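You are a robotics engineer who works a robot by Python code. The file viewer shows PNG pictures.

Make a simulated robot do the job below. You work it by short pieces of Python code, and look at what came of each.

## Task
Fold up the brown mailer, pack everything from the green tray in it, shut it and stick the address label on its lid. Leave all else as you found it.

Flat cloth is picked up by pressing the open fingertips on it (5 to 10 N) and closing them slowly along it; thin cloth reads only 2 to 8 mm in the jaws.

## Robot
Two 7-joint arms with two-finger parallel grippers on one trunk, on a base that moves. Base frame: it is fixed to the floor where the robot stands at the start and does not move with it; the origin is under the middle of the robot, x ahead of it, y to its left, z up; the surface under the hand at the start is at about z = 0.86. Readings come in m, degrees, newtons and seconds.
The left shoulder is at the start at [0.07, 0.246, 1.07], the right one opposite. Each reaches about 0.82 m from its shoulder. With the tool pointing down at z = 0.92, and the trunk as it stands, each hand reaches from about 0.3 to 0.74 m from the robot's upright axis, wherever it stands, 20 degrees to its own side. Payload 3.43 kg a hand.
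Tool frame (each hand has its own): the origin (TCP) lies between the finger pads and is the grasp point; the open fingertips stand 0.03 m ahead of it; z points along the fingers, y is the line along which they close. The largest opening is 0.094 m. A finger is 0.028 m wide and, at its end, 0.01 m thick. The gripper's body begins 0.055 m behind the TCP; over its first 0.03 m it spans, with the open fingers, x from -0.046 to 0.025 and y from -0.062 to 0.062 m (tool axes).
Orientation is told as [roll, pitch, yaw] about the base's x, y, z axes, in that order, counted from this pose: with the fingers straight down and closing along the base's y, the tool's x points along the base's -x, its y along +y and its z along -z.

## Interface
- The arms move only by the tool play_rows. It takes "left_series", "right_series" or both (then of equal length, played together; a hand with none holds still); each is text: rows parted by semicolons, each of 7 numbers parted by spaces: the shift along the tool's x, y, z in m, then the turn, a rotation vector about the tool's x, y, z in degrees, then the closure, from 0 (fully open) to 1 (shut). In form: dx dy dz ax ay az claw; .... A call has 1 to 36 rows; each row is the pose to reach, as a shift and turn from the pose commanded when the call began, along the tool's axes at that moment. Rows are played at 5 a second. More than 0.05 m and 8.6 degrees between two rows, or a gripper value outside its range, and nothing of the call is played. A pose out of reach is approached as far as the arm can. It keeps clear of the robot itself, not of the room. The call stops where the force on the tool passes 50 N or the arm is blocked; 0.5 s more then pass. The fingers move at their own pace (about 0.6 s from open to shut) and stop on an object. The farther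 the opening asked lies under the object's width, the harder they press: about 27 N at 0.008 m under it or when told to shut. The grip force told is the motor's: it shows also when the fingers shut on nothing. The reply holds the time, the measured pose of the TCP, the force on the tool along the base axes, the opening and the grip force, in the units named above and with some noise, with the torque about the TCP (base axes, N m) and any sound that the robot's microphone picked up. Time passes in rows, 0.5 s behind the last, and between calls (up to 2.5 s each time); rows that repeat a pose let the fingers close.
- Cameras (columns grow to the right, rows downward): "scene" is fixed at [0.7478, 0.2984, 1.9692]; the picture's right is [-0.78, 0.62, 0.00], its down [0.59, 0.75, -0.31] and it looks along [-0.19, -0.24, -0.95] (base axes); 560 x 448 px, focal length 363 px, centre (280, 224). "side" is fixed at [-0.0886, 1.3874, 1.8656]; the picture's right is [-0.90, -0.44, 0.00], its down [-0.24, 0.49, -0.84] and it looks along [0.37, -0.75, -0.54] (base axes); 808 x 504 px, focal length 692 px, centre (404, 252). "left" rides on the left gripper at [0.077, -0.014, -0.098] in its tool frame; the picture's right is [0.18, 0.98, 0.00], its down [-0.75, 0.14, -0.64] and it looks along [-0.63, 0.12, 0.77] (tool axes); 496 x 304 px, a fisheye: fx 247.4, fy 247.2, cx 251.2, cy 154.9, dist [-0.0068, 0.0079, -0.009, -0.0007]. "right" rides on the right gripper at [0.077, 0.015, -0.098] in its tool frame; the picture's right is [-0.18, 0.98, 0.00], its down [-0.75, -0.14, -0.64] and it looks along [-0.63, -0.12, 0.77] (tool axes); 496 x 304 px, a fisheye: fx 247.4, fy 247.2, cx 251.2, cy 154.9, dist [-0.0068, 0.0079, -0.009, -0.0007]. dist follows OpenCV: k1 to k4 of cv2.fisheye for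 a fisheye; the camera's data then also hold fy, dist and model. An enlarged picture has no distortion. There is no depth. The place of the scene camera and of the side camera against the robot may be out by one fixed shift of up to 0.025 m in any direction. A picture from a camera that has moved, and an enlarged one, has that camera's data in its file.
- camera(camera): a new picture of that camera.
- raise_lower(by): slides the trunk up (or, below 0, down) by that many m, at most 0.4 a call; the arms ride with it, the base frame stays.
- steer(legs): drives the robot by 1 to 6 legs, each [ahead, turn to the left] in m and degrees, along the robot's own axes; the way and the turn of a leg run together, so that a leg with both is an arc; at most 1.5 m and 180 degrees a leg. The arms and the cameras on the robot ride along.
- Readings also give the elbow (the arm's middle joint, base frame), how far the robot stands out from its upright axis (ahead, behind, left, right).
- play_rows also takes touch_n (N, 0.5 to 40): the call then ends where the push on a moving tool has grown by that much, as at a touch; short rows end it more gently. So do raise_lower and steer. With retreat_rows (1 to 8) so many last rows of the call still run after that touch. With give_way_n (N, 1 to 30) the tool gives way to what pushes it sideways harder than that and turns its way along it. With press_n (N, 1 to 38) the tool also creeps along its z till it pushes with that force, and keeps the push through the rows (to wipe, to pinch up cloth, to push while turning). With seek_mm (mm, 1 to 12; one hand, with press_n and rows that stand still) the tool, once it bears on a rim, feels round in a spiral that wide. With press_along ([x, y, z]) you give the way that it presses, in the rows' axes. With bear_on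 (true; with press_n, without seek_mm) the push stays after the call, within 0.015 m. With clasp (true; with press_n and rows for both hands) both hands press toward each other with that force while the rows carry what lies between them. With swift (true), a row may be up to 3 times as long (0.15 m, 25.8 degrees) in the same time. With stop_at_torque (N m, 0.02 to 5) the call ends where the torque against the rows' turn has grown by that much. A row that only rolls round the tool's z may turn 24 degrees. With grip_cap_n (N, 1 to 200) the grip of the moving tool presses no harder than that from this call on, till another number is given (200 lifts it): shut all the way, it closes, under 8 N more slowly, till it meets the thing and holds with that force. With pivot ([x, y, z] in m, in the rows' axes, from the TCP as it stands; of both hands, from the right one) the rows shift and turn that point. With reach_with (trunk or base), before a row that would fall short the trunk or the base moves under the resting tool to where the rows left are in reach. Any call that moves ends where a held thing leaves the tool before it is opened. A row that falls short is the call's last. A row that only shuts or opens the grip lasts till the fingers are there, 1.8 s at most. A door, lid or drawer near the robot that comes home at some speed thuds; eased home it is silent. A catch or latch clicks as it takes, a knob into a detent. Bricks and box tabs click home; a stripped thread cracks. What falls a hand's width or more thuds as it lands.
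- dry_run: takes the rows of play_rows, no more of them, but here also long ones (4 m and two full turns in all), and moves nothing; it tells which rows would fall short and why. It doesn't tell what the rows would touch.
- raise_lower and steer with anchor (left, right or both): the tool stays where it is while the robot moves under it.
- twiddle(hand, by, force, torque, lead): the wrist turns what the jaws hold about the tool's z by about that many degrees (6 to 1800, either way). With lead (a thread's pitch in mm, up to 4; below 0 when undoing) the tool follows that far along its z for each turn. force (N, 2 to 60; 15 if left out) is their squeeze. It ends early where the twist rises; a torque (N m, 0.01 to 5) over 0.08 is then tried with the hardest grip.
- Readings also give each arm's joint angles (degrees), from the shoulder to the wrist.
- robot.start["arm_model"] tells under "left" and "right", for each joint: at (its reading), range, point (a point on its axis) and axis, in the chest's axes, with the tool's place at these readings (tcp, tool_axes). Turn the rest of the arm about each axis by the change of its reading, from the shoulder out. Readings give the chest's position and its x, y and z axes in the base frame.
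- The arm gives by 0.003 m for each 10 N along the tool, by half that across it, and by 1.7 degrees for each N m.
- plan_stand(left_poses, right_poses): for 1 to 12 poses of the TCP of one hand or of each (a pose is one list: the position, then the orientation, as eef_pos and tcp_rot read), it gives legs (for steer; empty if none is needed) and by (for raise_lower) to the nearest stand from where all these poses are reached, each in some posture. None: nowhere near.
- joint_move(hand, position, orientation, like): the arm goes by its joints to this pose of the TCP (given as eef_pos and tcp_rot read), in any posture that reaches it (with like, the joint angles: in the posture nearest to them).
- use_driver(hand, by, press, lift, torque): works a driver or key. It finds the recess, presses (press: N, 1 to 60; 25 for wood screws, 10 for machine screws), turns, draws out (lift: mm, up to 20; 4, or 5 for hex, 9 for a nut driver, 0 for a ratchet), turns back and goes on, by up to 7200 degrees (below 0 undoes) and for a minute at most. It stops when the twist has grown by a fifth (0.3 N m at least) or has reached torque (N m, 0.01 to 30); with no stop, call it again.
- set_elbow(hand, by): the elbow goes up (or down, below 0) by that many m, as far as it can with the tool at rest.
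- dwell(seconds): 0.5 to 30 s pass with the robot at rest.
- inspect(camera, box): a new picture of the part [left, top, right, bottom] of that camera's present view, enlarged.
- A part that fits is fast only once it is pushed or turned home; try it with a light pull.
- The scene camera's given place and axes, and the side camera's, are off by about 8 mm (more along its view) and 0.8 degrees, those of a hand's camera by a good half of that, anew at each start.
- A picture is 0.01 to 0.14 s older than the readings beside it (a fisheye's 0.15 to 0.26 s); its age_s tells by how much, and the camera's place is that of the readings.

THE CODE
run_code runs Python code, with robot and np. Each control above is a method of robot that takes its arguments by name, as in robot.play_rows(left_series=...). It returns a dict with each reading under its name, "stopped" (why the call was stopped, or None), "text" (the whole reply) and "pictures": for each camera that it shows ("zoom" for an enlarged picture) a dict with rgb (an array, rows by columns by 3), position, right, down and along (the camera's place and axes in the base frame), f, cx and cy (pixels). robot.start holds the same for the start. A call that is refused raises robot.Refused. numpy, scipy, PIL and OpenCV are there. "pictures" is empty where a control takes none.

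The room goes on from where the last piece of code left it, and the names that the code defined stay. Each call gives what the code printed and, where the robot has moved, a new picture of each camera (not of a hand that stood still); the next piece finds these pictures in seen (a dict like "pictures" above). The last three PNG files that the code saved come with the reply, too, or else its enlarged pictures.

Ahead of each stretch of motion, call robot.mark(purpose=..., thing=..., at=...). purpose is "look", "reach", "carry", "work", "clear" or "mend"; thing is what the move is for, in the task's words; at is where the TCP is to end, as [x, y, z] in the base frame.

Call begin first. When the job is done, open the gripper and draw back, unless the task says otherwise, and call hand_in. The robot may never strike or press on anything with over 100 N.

Request:
begin()

```text
The code runs in /workdir/runs/start0.
time: 0.0
left_eef_pos: [0.4652, 0.1781, 1.1429]
left_tcp_rot: [0.0, 0.1, 0.0]
left_ft_force: [0.3, 1.0, -0.5]
left_wrist_torque: [-0.01, 0.0, -0.02]
left_finger_gap: 0.0942
left_grasp_force: 0.1
left_joint angles: [158.9, 27.7, 41.3, 91.4, 0.8, -109.1, 71.7]
left_elbow: [0.1854, 0.3638, 1.3108]
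right_eef_pos: [0.3881, -0.168, 1.095]
right_tcp_rot: [0.1, -0.1, 0.1]
right_ft_force: [0.0, -0.2, 0.0]
right_wrist_torque: [0.0, 0.0, 0.02]
right_finger_gap: 0.0938
right_grasp_force: 0.0
right_joint angles: [166.9, 36.2, 41.3, 113.6, -5.2, -99.6, 77.4]
right_elbow: [0.1457, -0.4001, 1.3043]
trunk travel left (down, up): [-0.65, 0.19]
robot x, y, heading: [-0.0004, 0.0006, -0.1]
stands out: [0.521, 0.272, 0.443, 0.478]
chest position: [0.0003, 0.0002, 1.0706]
chest axes: [[1.0, 0.0, -0.0001], [0.0, 1.0, 0.0], [0.0001, 0.0, 1.0]]
at 0 s; pictures: scene, right, left, side
```

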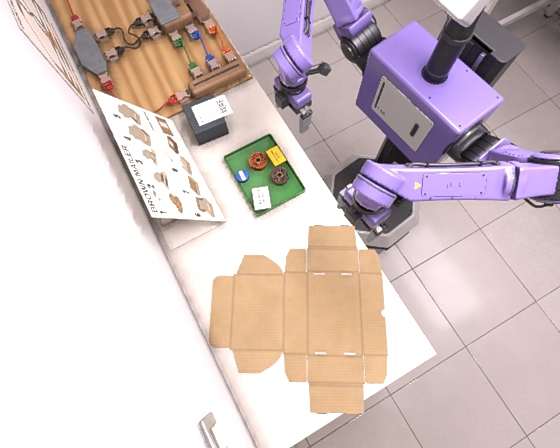

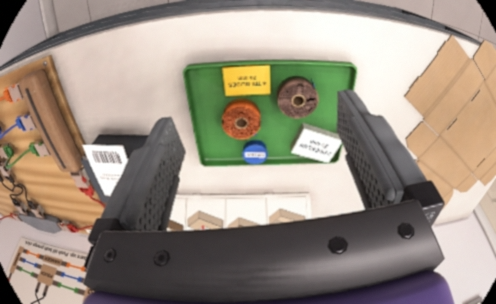

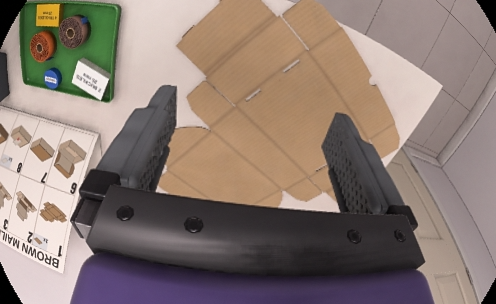

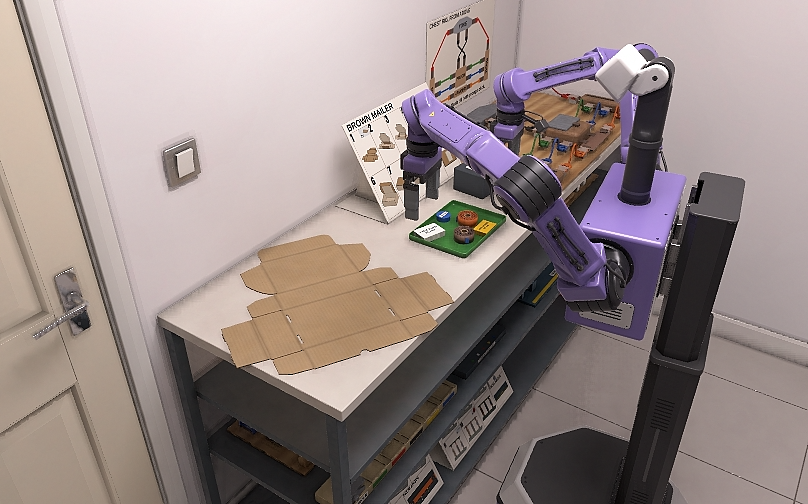

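```python
from PIL import Image
import cv2
def zoom(cam,box,name=None):
    r=robot.inspect(camera=cam,box=box)
    p=r['pictures']['zoom']
    if name: Image.fromarray(p['rgb']).save(name)
    return p
p=zoom('scene',[85,80,235,230]); print({k:(v if k!='rgb' else v.shape) for k,v in p.items()})
Image.fromarray(p['rgb']).rotate(115,expand=True,resample=Image.BICUBIC).save('a.png')
p=zoom('scene',[200,210,400,420],'b.png')
p=zoom('scene',[175,85,315,225],'c.png')
print(robot.start.keys()); print(robot.start['arm_model'])
```

```text
{'position': array([0.7478, 0.2984, 1.9692]), 'right': array([-0.7841,  0.6207,  0.    ]), 'down': array([ 0.5909,  0.7464, -0.3062]), 'along': array([-0.19 , -0.24 , -0.952]), 'f': 1084.7, 'cx': 638.4, 'cy': 430.1, 'age_s': 0.068, 'rgb': (448, 560, 3)}
dict_keys(['stopped', 'text', 'time', 'left_eef_pos', 'left_tcp_rot', 'left_ft_force', 'left_wrist_torque', 'left_finger_gap', 'left_grasp_force', 'left_joint angles', 'left_elbow', 'right_eef_pos', 'right_tcp_rot', 'right_ft_force', 'right_wrist_torque', 'right_finger_gap', 'right_grasp_force', 'right_joint angles', 'right_elbow', 'trunk travel left (down, up)', 'robot x, y, heading', 'stands out', 'chest position', 'chest axes', 'pictures', 'arm_model'])
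{'left': {'at': [158.9, 27.73, 41.31, 91.4, 0.76, -109.1, 71.67], 'range': [[-66.0, 170.0], [-23.0, 147.0], [-147.0, 147.0], [2.0, 144.0], [-164.0, 164.0], [-164.0, 164.0], [-172.0, 172.0]], 'point': [[0.0699, 0.1771, 0.0001], [0.0699, 0.2463, 0.0001], [0.0976, 0.2867, 0.0718], [0.1862, 0.3637, 0.2397], [0.2822, 0.3133, 0.2637], [0.4649, 0.1779, 0.2628], [0.465, 0.1779, 0.2078]], 'axis': [[0.0, -1.0, 0.0], [-0.933, 0.0, 0.36], [-0.3186, -0.4653, -0.8258], [0.4901, 0.6649, -0.5637], [-0.8033, 0.5955, 0.004], [-0.8223, -0.2727, 0.4995], [-0.0008, 0.0002, 1.0]], 'slides': [False, False, False, False, False, False, False], 'tcp': [0.4651, 0.1778, 0.0728], 'tool_axes': [[-1.0, -0.0006, -0.0008], [-0.0006, 1.0, -0.0002], [0.0008, -0.0002, -1.0]]}, 'right': {'at': [166.88, 36.18, 41.31, 113.58, -5.24, -99.65, 77.44], 'range': [[-66.0, 170.0], [-23.0, 147.0], [-147.0, 147.0], [2.0, 144.0], [-164.0, 164.0], [-164.0, 164.0], [-172.0, 172.0]], 'point': [[0.0699, -0.1771, 0.0001], [0.0699, -0.2463, 0.0001], [0.0858, -0.2975, 0.0684], [0.1472, -0.4014, 0.2339], [0.2345, -0.3336, 0.2446], [0.3888, -0.1688, 0.2167], [0.3888, -0.1687, 0.1617]], 'axis': [[0.0, -1.0, 0.0], [0.9739, 0.0, -0.2268], [0.1831, -0.5903, 0.7861], [-0.5424, 0.6063, 0.5816], [0.6782, 0.7245, -0.1228], [0.8461, -0.1864, -0.4994], [0.0012, 0.0012, -1.0]], 'slides': [False, False, False, False, False, False, False], 'tcp': [0.389, -0.1686, 0.0267], 'tool_axes': [[-1.0, -0.0015, -0.0012], [-0.0015, 1.0, 0.0012], [0.0012, 0.0012, -1.0]]}}
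at 0 s; pictures: a.png, b.png, c.png
```

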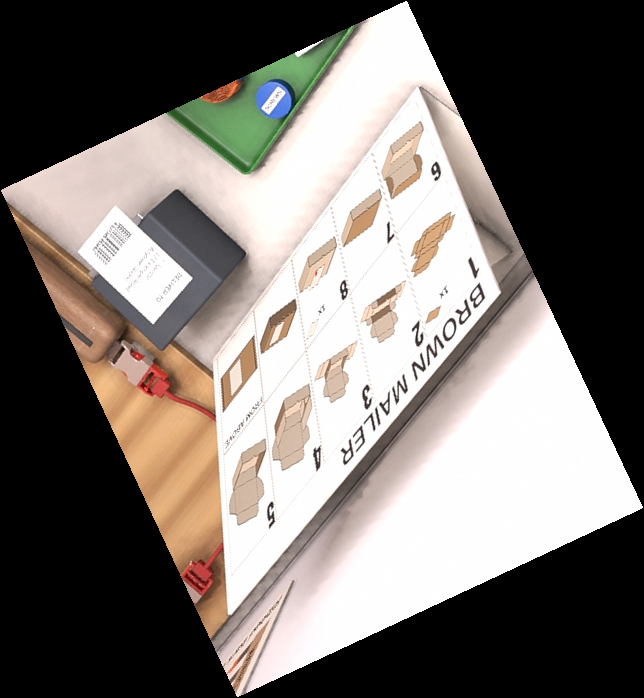

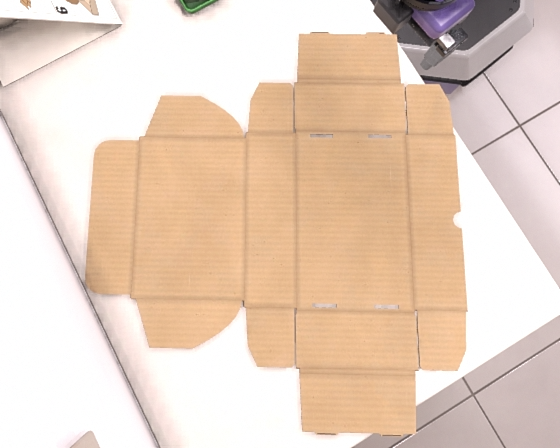

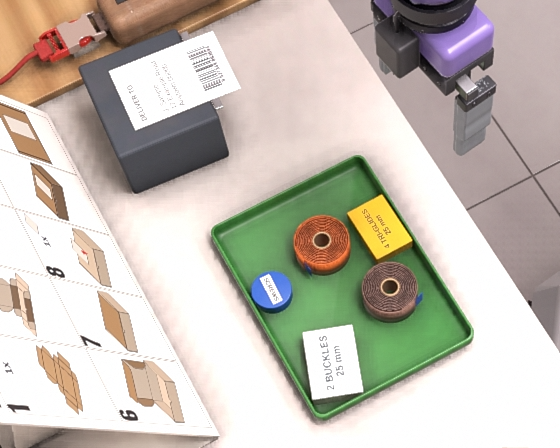

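```python
def proj(p,X):
    X=np.atleast_2d(X)-p['position']
    z=X@p['along']
    return np.stack([p['cx']+p['f']*(X@p['right'])/z,p['cy']+p['f']*(X@p['down'])/z],-1)
def ray(p,u,v):
    if p.get('model')=='fisheye' or 'dist' in p:
        K=np.array([[p['f'],0,p['cx']],[0,p.get('fy',p['f']),p['cy']],[0,0,1.]])
        x,y=cv2.fisheye.undistortPoints(np.array([[[u,v]]],float),K,np.array(p['dist'],float))[0,0]
    else:
        x,y=(u-p['cx'])/p['f'],(v-p['cy'])/p['f']
    d=p['along']+x*p['right']+y*p['down']
    return d/np.linalg.norm(d)
def onz(p,u,v,z):
    d=ray(p,u,v); return p['position']+d*(z-p['position'][2])/d[2]
S0=robot.start['pictures']
for k in S0: print(k,{a:b for a,b in S0[k].items() if a!='rgb'})
sc=S0['scene']
# sheet corners in scene px: top-left(of the sheet), top-right, bottom-right, bottom-left
c=np.array([[151,218],[93,89],[172,119],[226,221]],np.float32)
W,H=1500,750
Hm=cv2.getPerspectiveTransform(np.array([[0,0],[W,0],[W,H],[0,H]],np.float32),c)
out=np.zeros((H,W,3),np.uint8)
gx,gy=np.meshgrid(np.arange(W),np.arange(H))
pp=cv2.perspectiveTransform(np.stack([gx,gy],-1).astype(np.float32),Hm)
xn=(pp[...,0]-sc['cx'])/sc['f']; yn=(pp[...,1]-sc['cy'])/sc['f']
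for box in ([85,80,180,156],[140,100,235,176],[100,150,195,226],[140,150,235,226]):
    p=zoom('scene',box)
    mu=(xn*p['f']+p['cx']).astype(np.float32); mv=(yn*p['f']+p['cy']).astype(np.float32)
    im=cv2.remap(p['rgb'],mu,mv,cv2.INTER_CUBIC)
    m=(mu>2)&(mu<557)&(mv>2)&(mv<445)
    out[m]=im[m]
Image.fromarray(out).save('a.png')
p=zoom('side',[335,80,475,230],'b.png')
p=zoom('left',[0,110,130,280]); Image.fromarray(p['rgb']).rotate(180).save('c.png')
```

```text
scene {'position': array([0.7478, 0.2984, 1.9692]), 'right': array([-0.7841,  0.6207,  0.    ]), 'down': array([ 0.5909,  0.7464, -0.3062]), 'along': array([-0.19 , -0.24 , -0.952]), 'f': 363.2, 'cx': 280.0, 'cy': 224.0, 'age_s': 0.068}
right {'position': array([ 0.3115, -0.1544,  1.1917]), 'right': array([1.827e-01, 9.832e-01, 9.000e-04]), 'down': array([ 0.7528, -0.1405,  0.6431]), 'along': array([ 0.6324, -0.1169, -0.7658]), 'f': 247.4, 'cx': 251.2, 'cy': 154.9, 'fy': 247.2, 'dist': array([-0.0068,  0.0079, -0.009 , -0.0007]), 'model': 'fisheye', 'age_s': 0.233}
left {'position': array([0.3886, 0.1652, 1.24  ]), 'right': array([-1.853e-01,  9.827e-01, -6.000e-04]), 'down': array([0.7531, 0.1424, 0.6423]), 'along': array([ 0.6312,  0.1186, -0.7664]), 'f': 247.4, 'cx': 251.2, 'cy': 154.9, 'fy': 247.2, 'dist': array([-0.0068,  0.0079, -0.009 , -0.0007]), 'model': 'fisheye', 'age_s': 0.181}
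side {'position': array([-0.0886,  1.3874,  1.8656]), 'right': array([-0.8987, -0.4385,  0.    ]), 'down': array([-0.2381,  0.4879, -0.8398]), 'along': array([ 0.3683, -0.7547, -0.5429]), 'f': 692.4, 'cx': 404.0, 'cy': 252.0, 'age_s': 0.098}
at 0 s; pictures: a.png, b.png, c.png
```

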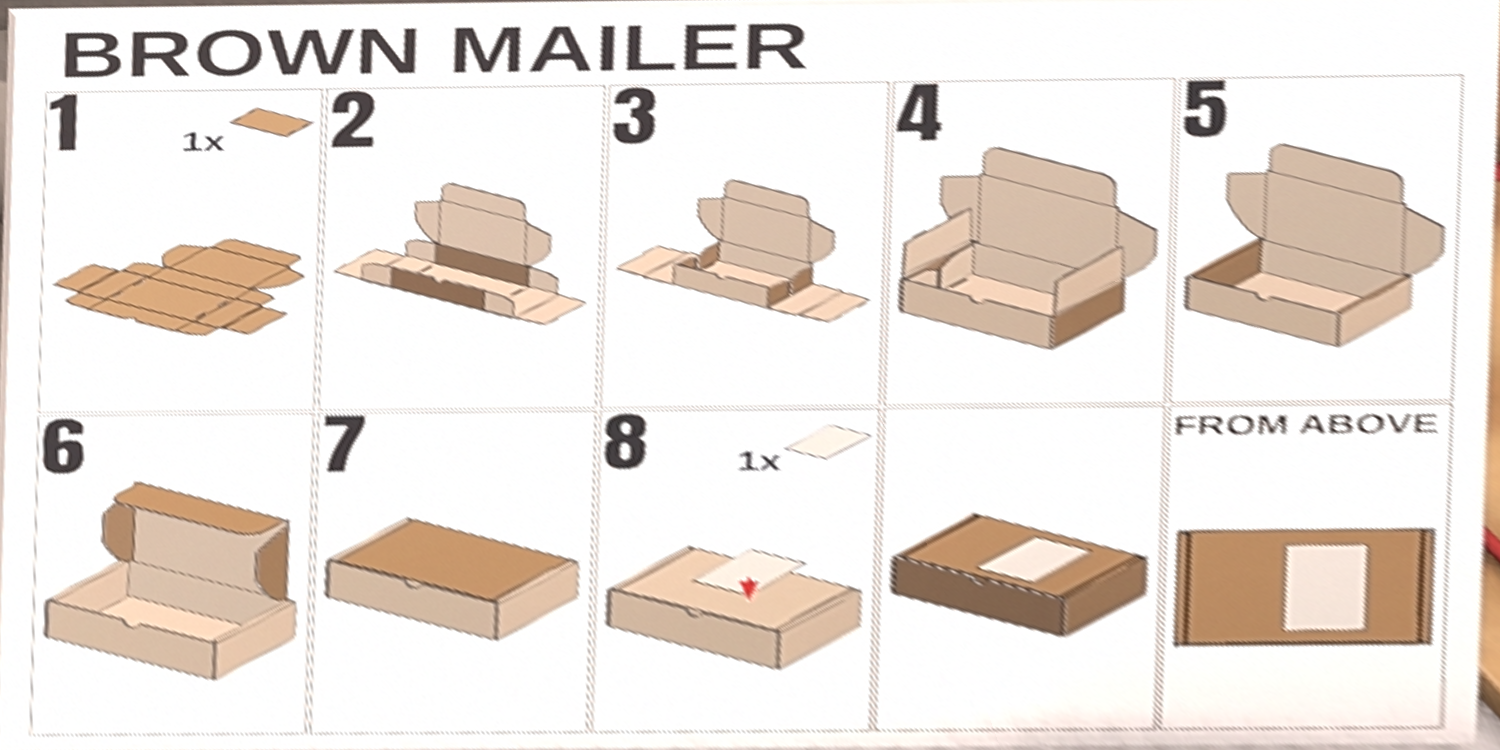

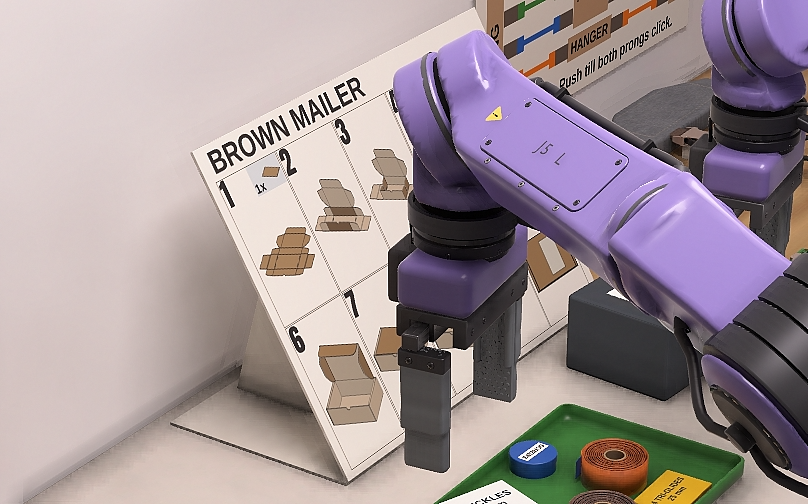

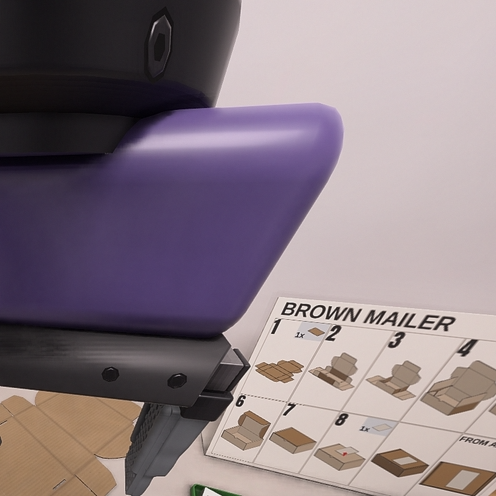

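```python
def projf(p,X):
    X=np.asarray(X,float)-p['position']
    x=X@p['right'];y=X@p['down'];z=X@p['along']
    if 'dist' in p and p.get('model')=='fisheye':
        r=np.hypot(x,y)+1e-12; th=np.arctan2(r,z); k=p['dist']
        td=th*(1+k[0]*th**2+k[1]*th**4+k[2]*th**6+k[3]*th**8)
        return np.stack([p['cx']+p['f']*td*x/r,p['cy']+p['fy']*td*y/r],-1)
    zz=np.where(z>1e-6,z,1e-6)
    return np.stack([p['cx']+p['f']*x/zz,p['cy']+p['f']*y/zz],-1)
def ortho(ps,x0,x1,y0,y1,z,s=1500,grid=0.05):
    # picture: up = +x, left = +y
    xs=x1-np.arange(int((x1-x0)*s))/s; ys=y1-np.arange(int((y1-y0)*s))/s
    Y,X=np.meshgrid(ys,xs); P=np.stack([X,Y,np.full_like(X,z)],-1)
    out=np.zeros(X.shape+(3,),np.uint8)
    for p in ps:
        uv=projf(p,P).astype(np.float32); h,w=p['rgb'].shape[:2]
        im=cv2.remap(p['rgb'],uv[...,0]-.5,uv[...,1]-.5,cv2.INTER_CUBIC)
        m=(uv[...,0]>2)&(uv[...,0]<w-3)&(uv[...,1]>2)&(uv[...,1]<h-3)
        out[m]=im[m]
    if grid:
        for x in np.arange(np.ceil(x0/grid)*grid,x1,grid):
            r=int(round((x1-x)*s)); cv2.line(out,(0,r),(12,r),(255,0,0),1); cv2.putText(out,'%.2f'%x,(14,r+4),0,0.4,(255,0,0),1)
            for y in np.arange(np.ceil(y0/grid)*grid,y1,grid):
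                cv2.circle(out,(int(round((y1-y)*s)),r),1,(0,0,255),-1)
        for y in np.arange(np.ceil(y0/grid)*grid,y1,grid):
            c=int(round((y1-y)*s)); cv2.putText(out,'%.2f'%y,(c-14,12),0,0.4,(255,0,0),1)
    return out
def save(a,n): Image.fromarray(a).save(n)
scz=[sc]+[zoom('scene',[x,y,x+110,y+88]) for x in (195,295) for y in (215,285,345)]
sdz=[S0['side']]+[zoom('side',[x,y,x+150,y+94]) for x in (200,320) for y in (220,300)]
save(ortho(scz,0.25,0.95,-0.0,0.70,0.86),'a.png')
save(ortho(sdz,0.25,0.95,-0.0,0.70,0.86),'b.png')
save(ortho([S0['left']],0.25,0.95,-0.0,0.70,0.86),'c.png')
```

```text
at 0 s; pictures: a.png, b.png, c.png
```

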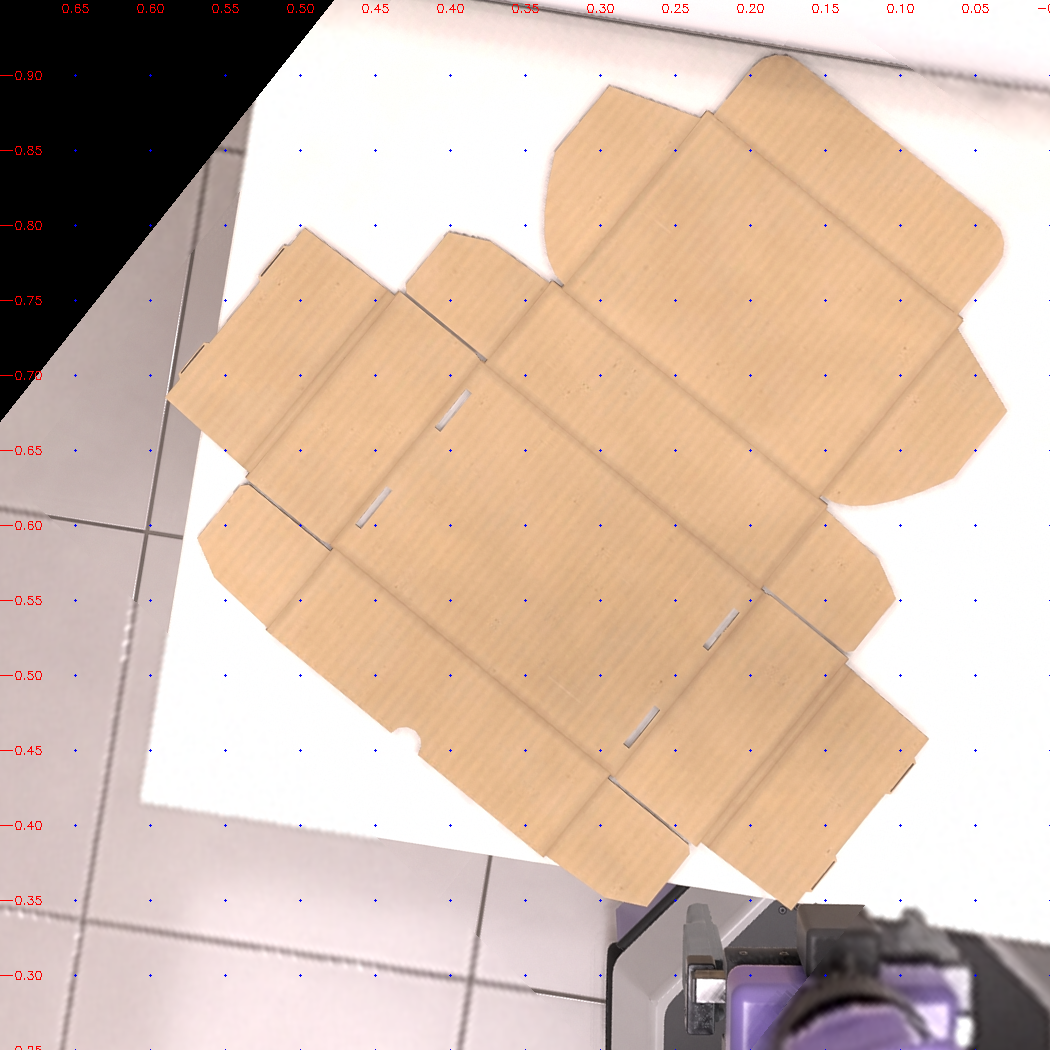

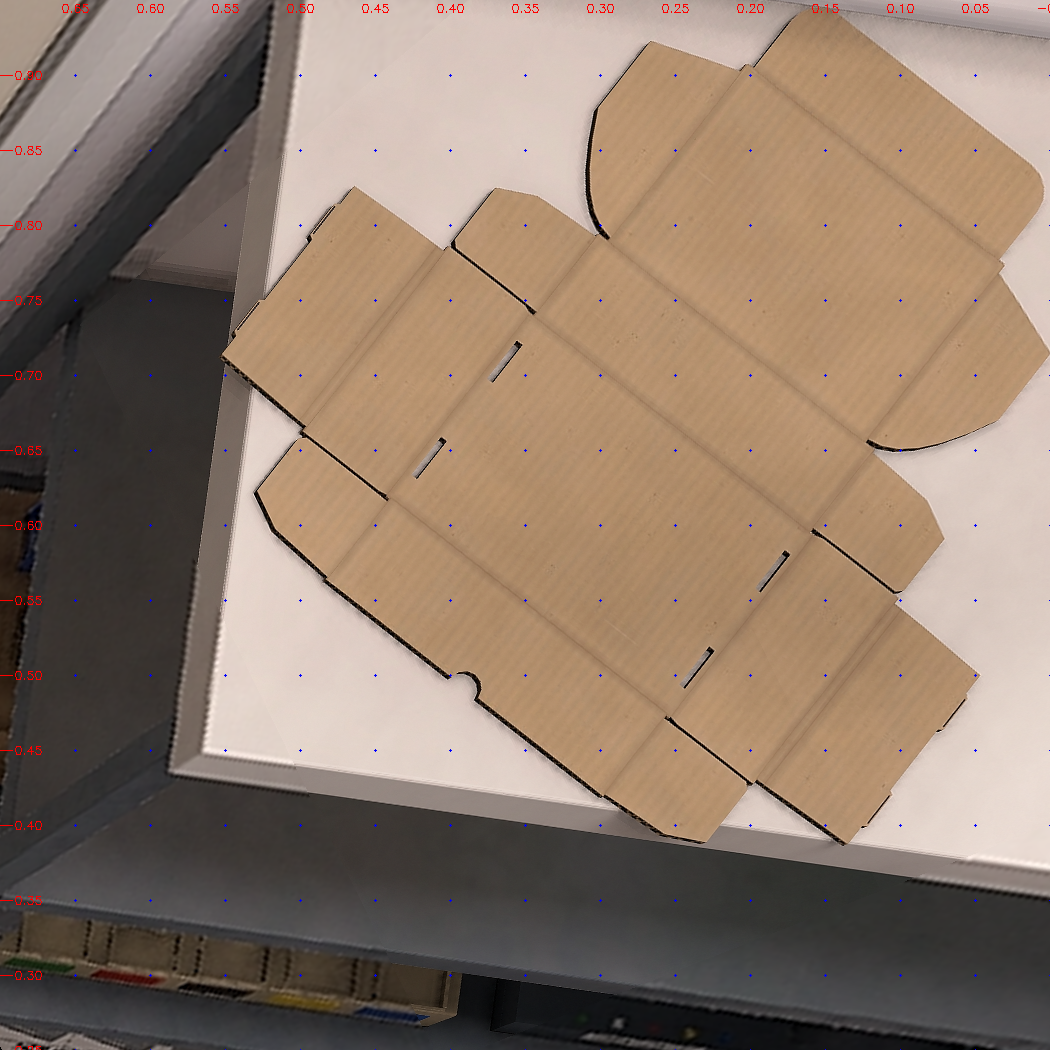

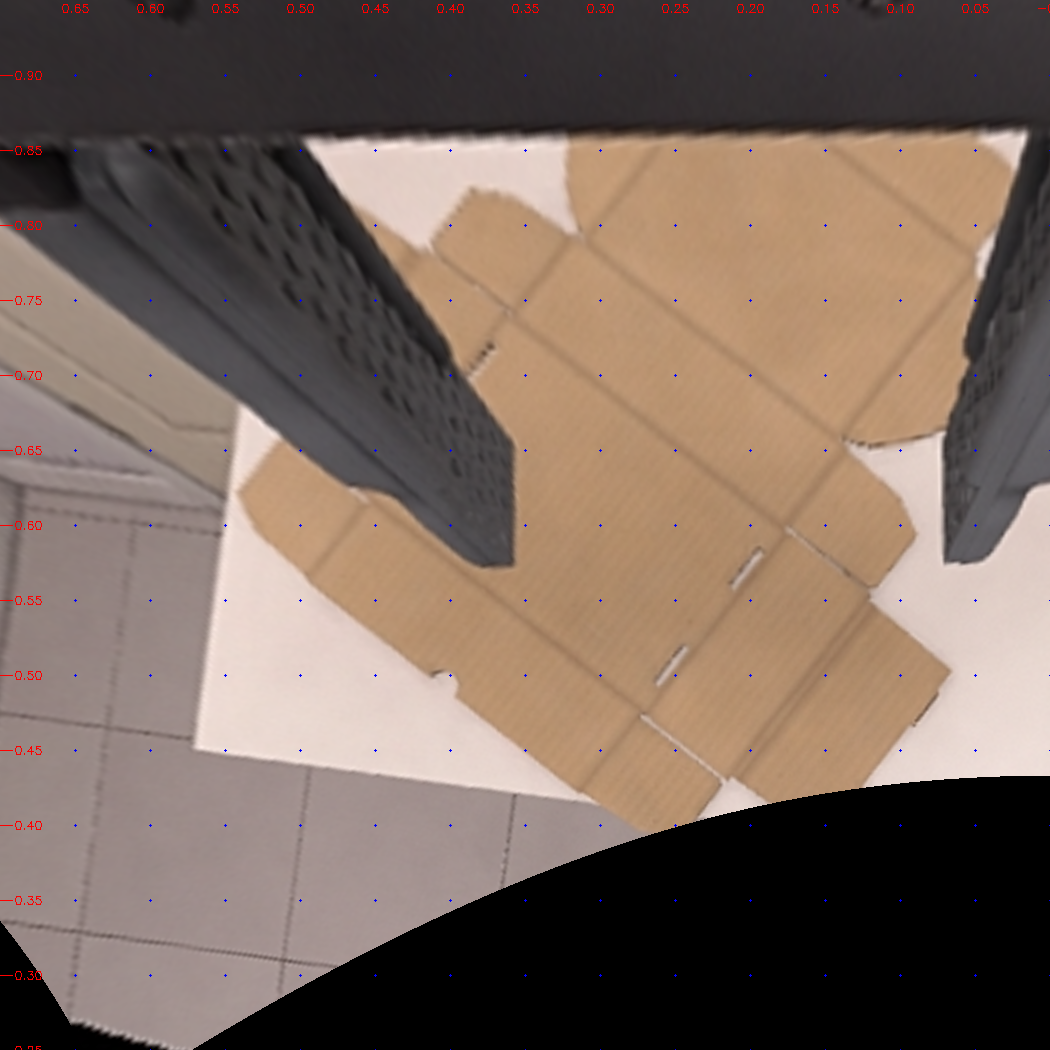

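```python
Z={}
Z['l1']=zoom('left',[170,0,400,150],'a.png')
Z['r1']=zoom('right',[170,40,380,190],'b.png')
Z['l2']=zoom('left',[10,0,140,110],'c.png')
for k in Z: print(k,{a:b for a,b in Z[k].items() if a!='rgb'},Z[k]['rgb'].shape)
```

```text
l1 {'position': array([0.3886, 0.1652, 1.24  ]), 'right': array([-1.853e-01,  9.827e-01, -6.000e-04]), 'down': array([0.7531, 0.1424, 0.6423]), 'along': array([ 0.6312,  0.1186, -0.7664]), 'f': 405.4, 'cx': 161.2, 'cy': 426.2, 'age_s': 0.181} (496, 496, 3)
r1 {'position': array([ 0.3115, -0.1544,  1.1917]), 'right': array([1.827e-01, 9.832e-01, 9.000e-04]), 'down': array([ 0.7528, -0.1405,  0.6431]), 'along': array([ 0.6324, -0.1169, -0.7658]), 'f': 497.0, 'cx': 183.7, 'cy': 347.9, 'age_s': 0.233} (496, 496, 3)
l2 {'position': array([0.3886, 0.1652, 1.24  ]), 'right': array([-1.853e-01,  9.827e-01, -6.000e-04]), 'down': array([0.7531, 0.1424, 0.6423]), 'along': array([ 0.6312,  0.1186, -0.7664]), 'f': 254.8, 'cx': 546.1, 'cy': 546.1, 'age_s': 0.181} (496, 496, 3)
at 0 s; pictures: a.png, b.png, c.png
```

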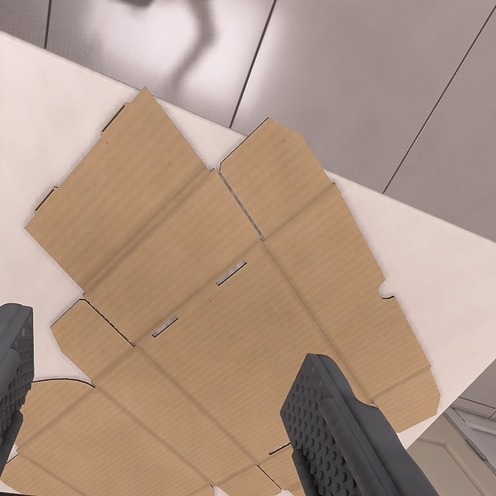

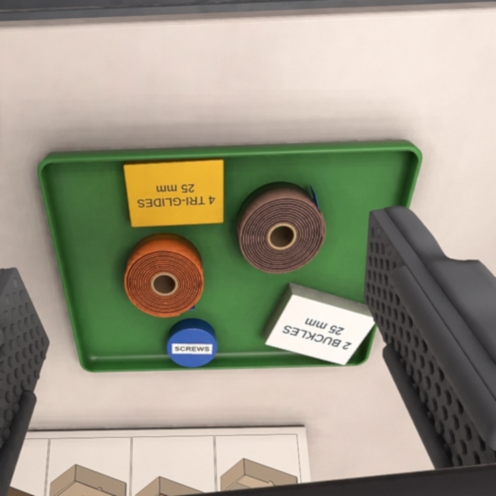

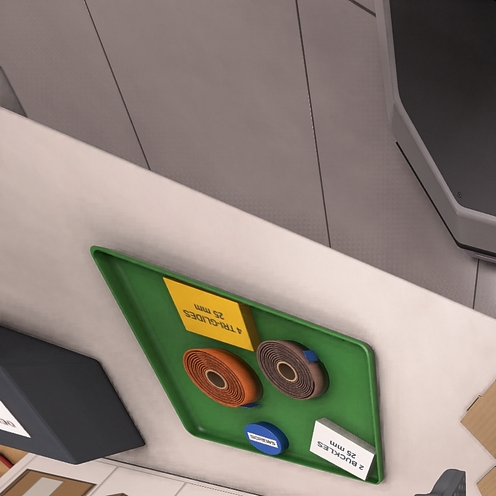

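```python
Z['s1']=zoom('side',[395,165,525,265],'a.png')
Z['c1']=zoom('scene',[215,125,315,220],'b.png')
Z['r2']=zoom('right',[385,20,496,200],'c.png')
```

```text
at 0 s; pictures: a.png, b.png, c.png
```

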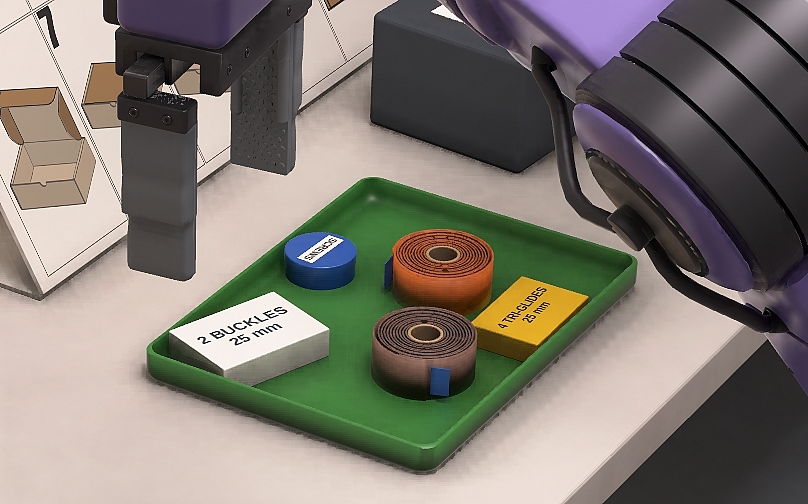

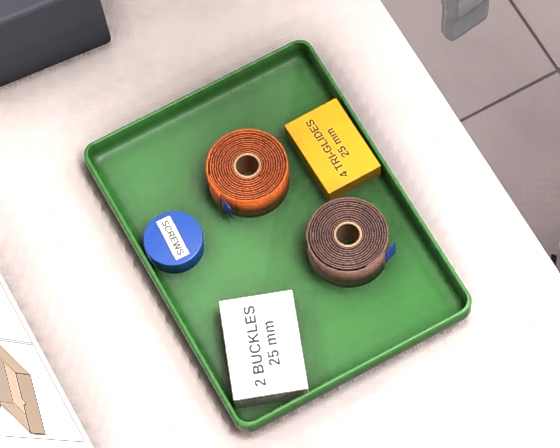

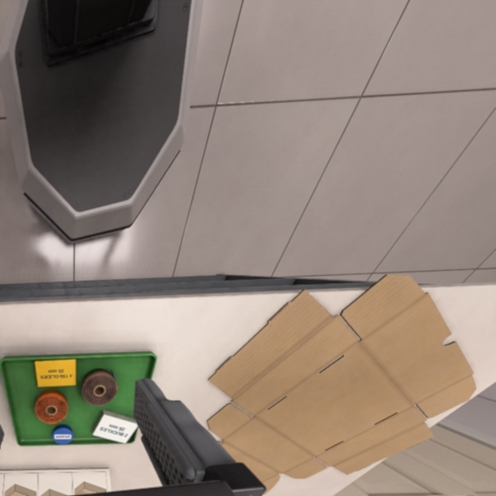

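```python
Z['c2']=zoom('scene',[265,55,345,140],'a.png')
Z['c3']=zoom('scene',[330,165,410,245],'b.png')
Z['s2']=zoom('side',[380,120,515,225],'c.png')
```

```text
at 0 s; pictures: a.png, b.png, c.png
```

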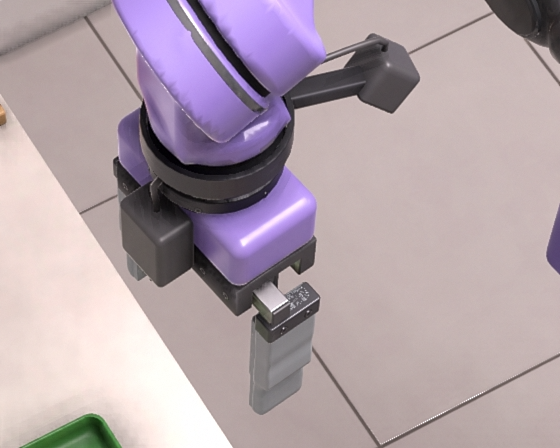

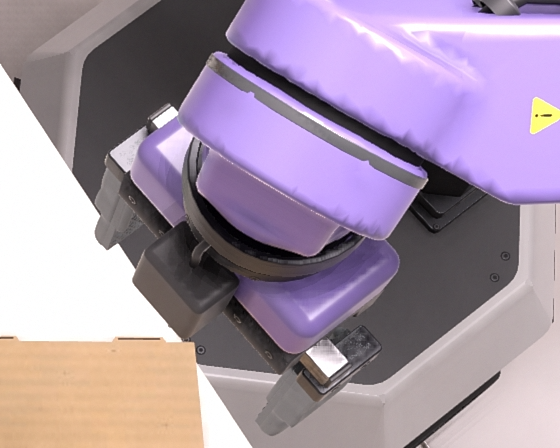

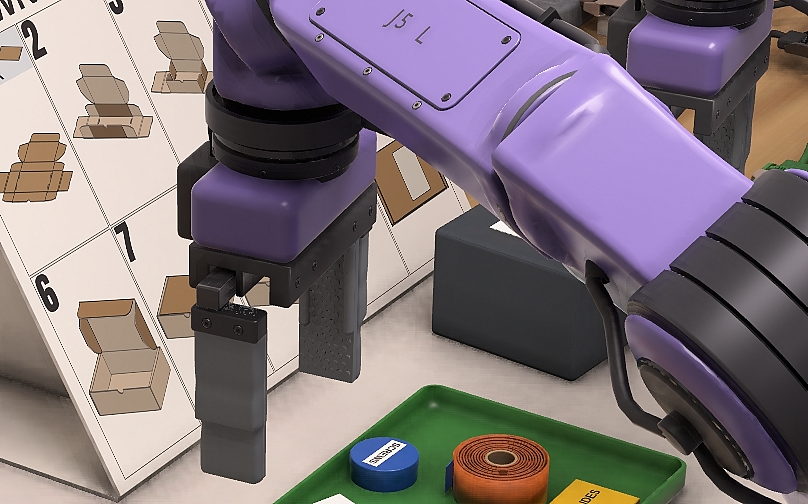

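```python
Z['l3']=zoom('left',[110,40,400,230],'a.png')
Z['r3']=zoom('right',[110,40,400,230],'b.png')
Z['r4']=zoom('right',[55,110,155,210],'c.png')
```

```text
at 0 s; pictures: a.png, b.png, c.png
```

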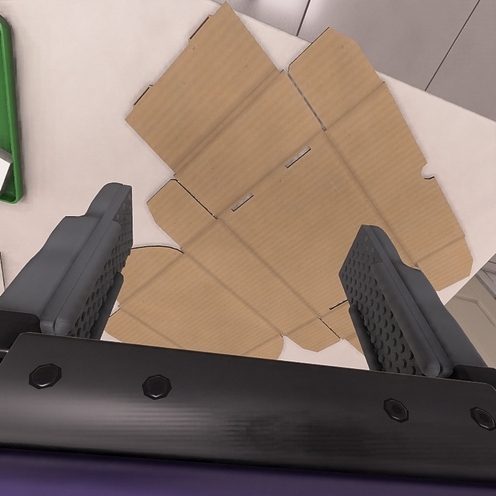

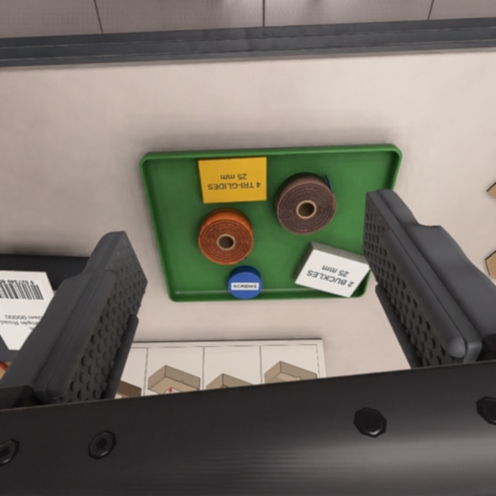

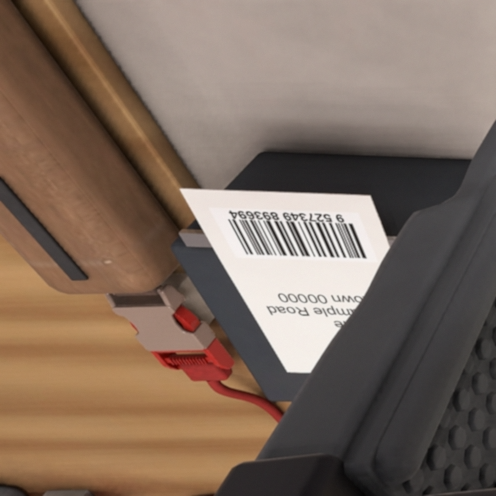

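```python
from scipy.spatial.transform import Rotation as Rot
from scipy.optimize import least_squares
R0=np.diag([-1.,1,-1])
def rpy2R(r): return Rot.from_euler('xyz',r,degrees=True).as_matrix()@R0
def R2rpy(R): return Rot.from_matrix(R@R0.T).as_euler('xyz',degrees=True)
def camR(p): return np.stack([p['right'],p['down'],p['along']],1)
camof={'l':'left','r':'right','s':'side','c':'scene'}
obs=[]
def add(name,**kw):
    for k,(u,v) in kw.items():
        if k=='oc': P=np.array([0.95-v/1500,0.70-u/1500,0.86]); p=sc; uv=projf(p,P); obs.append((name,'scene',p,uv,0.25))
        elif k=='os': P=np.array([0.95-v/1500,0.70-u/1500,0.86]); p=S0['side']; uv=projf(p,P); obs.append((name,'side',p,uv,0.3))
        else: obs.append((name,camof[k[0]],Z[k],np.array([u+.5,v+.5]),1.2))
add('or',r1=(164.5,284),l2=(216.5,379),s1=(443,254),c1=(247,166))
add('br',r1=(281.5,236),l2=(287,371.5),s1=(424,333),c1=(347.5,234))
add('bl',r1=(192,348),l2=(262,439),s1=(320,248),c1=(173,238))
add('A',r1=(124,165),c1=(336,99),s1=(588,294),l2=(163,278))
add('B',r1=(223,160),c1=(380,166),s1=(533,345),l2=(238,303))
add('C',r1=(223,223),c1=(330,194),s1=(472,325),l2=(253,352))
add('D',r1=(131,227),c1=(285,124),s1=(522,277),l2=(186,329))
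add('E',r1=(292,293),c1=(292,291),s1=(329,329),l2=(316,421))
add('F',r1=(375,317),c1=(308,390),s1=(227,372),l2=(375,452))
add('G',r1=(346,364),c1=(233,398),s1=(169,331),l2=(362,479))
add('H',r1=(265,342),c1=(219,300),s1=(275,292),l2=(310,449))
add('RB',oc=(764,591),os=(815,532),l1=(135,346),r2=(254,416))
add('RF',oc=(610,777),os=(668,718),l1=(263,240),r2=(360,340))
add('LB',oc=(486,361),os=(535,313),l1=(257,465))
add('LF',oc=(331,549),os=(387,497),r2=(415,404))
add('RIf',oc=(929,739),os=(980,675),l1=(25,228),r2=(208,379))
add('RIn',oc=(792,909),os=(846,842),l1=(146,86),r2=(304,289))
add('sRB',oc=(721,628),os=(774,571),l1=(165,327))
add('sRF',oc=(642,727),os=(698,668),l1=(232,272))
add('LIf',oc=(305,228),os=(354,186))
add('LIn',oc=(166,397),os=(222,356))
add('dL',oc=(610,85),os=(651,41))
add('dR',oc=(1007,410),os=(1049,353))
add('tc',oc=(142,802),os=(202,752))
st=robot.start
def tp(h,v): return np.array(st[h+'_eef_pos'])+rpy2R(st[h+'_tcp_rot'])@np.array(v)
known={}
def addk(n,P,**kw): known[n]=P; add(n,**kw)
addk('k1',tp('left',[0,.057,.03]),s2=(229,478))
addk('k2',tp('left',[0,-.047,.03]),s2=(327,378))
addk('k3',tp('left',[-.014,.052,.03]),c3=(263,428))
addk('k4',tp('left',[-.014,-.052,.03]),c3=(100,241))
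addk('k5',tp('right',[0,.057,.03]),c2=(281,402))
addk('k6',tp('left',[.014,-.047,.03]),l3=(131,185)); addk('k7',tp('left',[-.014,-.047,.03]),l3=(132,243))
addk('k8',tp('left',[.014,.047,.03]),l3=(361,225)); addk('k9',tp('left',[-.014,.047,.03]),l3=(339,273))
addk('k10',tp('right',[.014,-.047,.03]),r3=(125,231)); addk('k11',tp('right',[-.014,-.047,.03]),r3=(147,283))
addk('k12',tp('right',[.014,.047,.03]),r3=(367,192)); addk('k13',tp('right',[-.014,.047,.03]),r3=(364,250))
cams=['scene','side','left','right']
names=sorted({o[0] for o in obs}-set(known))
def corr(p,c):
    q=dict(p); R=camR(p); q['position']=p['position']+R@c[:3]; R=R@Rot.from_rotvec(c[3:]).as_matrix()
    q['right'],q['down'],q['along']=R.T; return q
x0=np.zeros(24+3*len(names))
for i,n in enumerate(names):
    o=[o for o in obs if o[0]==n][0]; x0[24+3*i:27+3*i]=onz(o[2],*o[3],0.86)
def res(x,show=False):
    r=[]
    for n,c,p,uv,s in obs:
        P=known[n] if n in known else x[24+3*names.index(n):][:3]
        i=cams.index(c); e=projf(corr(p,x[6*i:6*i+6]),P)-uv
        if n in known: s=3
        if show and np.abs(e/s).max()>1.5: print(n,c,e.round(1))
        r+=list(e/s)
    for i,c in enumerate(cams):
        r+=list(x[6*i:6*i+3]/(0.015 if i<2 else 0.003))+list(x[6*i+3:6*i+6]/np.radians(0.8 if i<2 else 0.4))
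    zs=[x[26+3*names.index(n)] for n in ('RB','RF','LB','LF','sRB','sRF')]
    r+=list((np.array(zs)-np.mean(zs))/0.0005)
    return np.array(r)
s=least_squares(res,x0,loss='soft_l1'); res(s.x,True)
CC={c:s.x[6*i:6*i+6] for i,c in enumerate(cams)}
np.set_printoptions(precision=4,suppress=True,linewidth=150)
for c in cams: print(c,CC[c][:3],np.degrees(CC[c][3:]))
PT={n:s.x[24+3*i:27+3*i] for i,n in enumerate(names)}
for n in names: print(n,PT[n])
```

```text
B side [ 2.5 -0.1]
C right [ 0. -2.]
C side [-2.3 -0.7]
F scene [ 0.  -2.3]
G right [-2.2  0.1]
G left [2.1 0.9]
scene [-0.0155  0.0092  0.023 ] [-0.2912 -1.3975 -0.4185]
side [-0.0057  0.0046  0.0029] [-0.0842 -0.1158  0.3477]
left [-0.0038 -0.0003  0.0027] [ 0.0724 -0.0799  0.5294]
right [-0.0034 -0.0034  0.006 ] [ 0.0314  0.3306 -0.1492]
A [ 0.4158 -0.2125  0.8765]
B [ 0.4238 -0.1518  0.8756]
C [ 0.4637 -0.157   0.8755]
D [ 0.4563 -0.2186  0.8754]
E [ 0.5287 -0.1138  0.8789]
F [ 0.5619 -0.0517  0.8776]
G [ 0.6059 -0.0749  0.8797]
H [ 0.5713 -0.1378  0.8789]
LB [0.7438 0.3558 0.8617]
LF [0.6212 0.4544 0.8618]
LIf [0.8287 0.4748 0.8616]
LIn [0.717  0.5625 0.8612]
RB [0.5973 0.1731 0.8618]
RF [0.4754 0.2704 0.8616]
RIf [0.5026 0.0647 0.8613]
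RIn [0.3921 0.1526 0.8608]
bl [ 0.5688 -0.1958  0.8773]
br [ 0.476  -0.1204  0.8868]
dL [0.925  0.2776 0.861 ]
dR [0.7167 0.0156 0.8601]
or [ 0.4986 -0.204   0.8865]
sRB [0.5722 0.2003 0.8617]
sRF [0.5077 0.2508 0.8617]
tc [0.4552 0.5742 0.8579]
at 0 s; pictures: none, as the robot has not moved
```

```python
def cp(p,c): return corr(p,CC[c])
def Rz(d): return Rot.from_euler('z',d,degrees=True).as_matrix()
def ortho2(ps,O,ang,x0,x1,y0,y1,z,s=1500,grid=0.05):
    R=Rz(ang); qs=[]
    for p in ps:
        q=dict(p); q['position']=R.T@(p['position']-np.array([O[0],O[1],0]))
        for k in ('right','down','along'): q[k]=R.T@p[k]
        qs.append(q)
    return ortho(qs,x0,x1,y0,y1,z,s,grid)
O=(PT['LB']+PT['LF']+PT['RB']+PT['RF'])/4
d=PT['LB']+PT['LF']-PT['RB']-PT['RF']; ang=np.degrees(np.arctan2(d[1],d[0]))-90
print(O,ang)
save(ortho2([cp(p,'scene') for p in scz],O,ang,-0.18,0.40,-0.30,0.30,0.8617,2000),'a.png')
save(ortho2([cp(p,'side') for p in sdz],O,ang,-0.18,0.40,-0.30,0.30,0.8617,2000),'b.png')
save(ortho([cp(sc,'scene')],-0.3,1.1,-0.7,0.8,0.859,700,0.1),'c.png')
```

```text
[0.6094 0.3134 0.8617] -38.555506075660006
at 0 s; pictures: a.png, b.png, c.png
```

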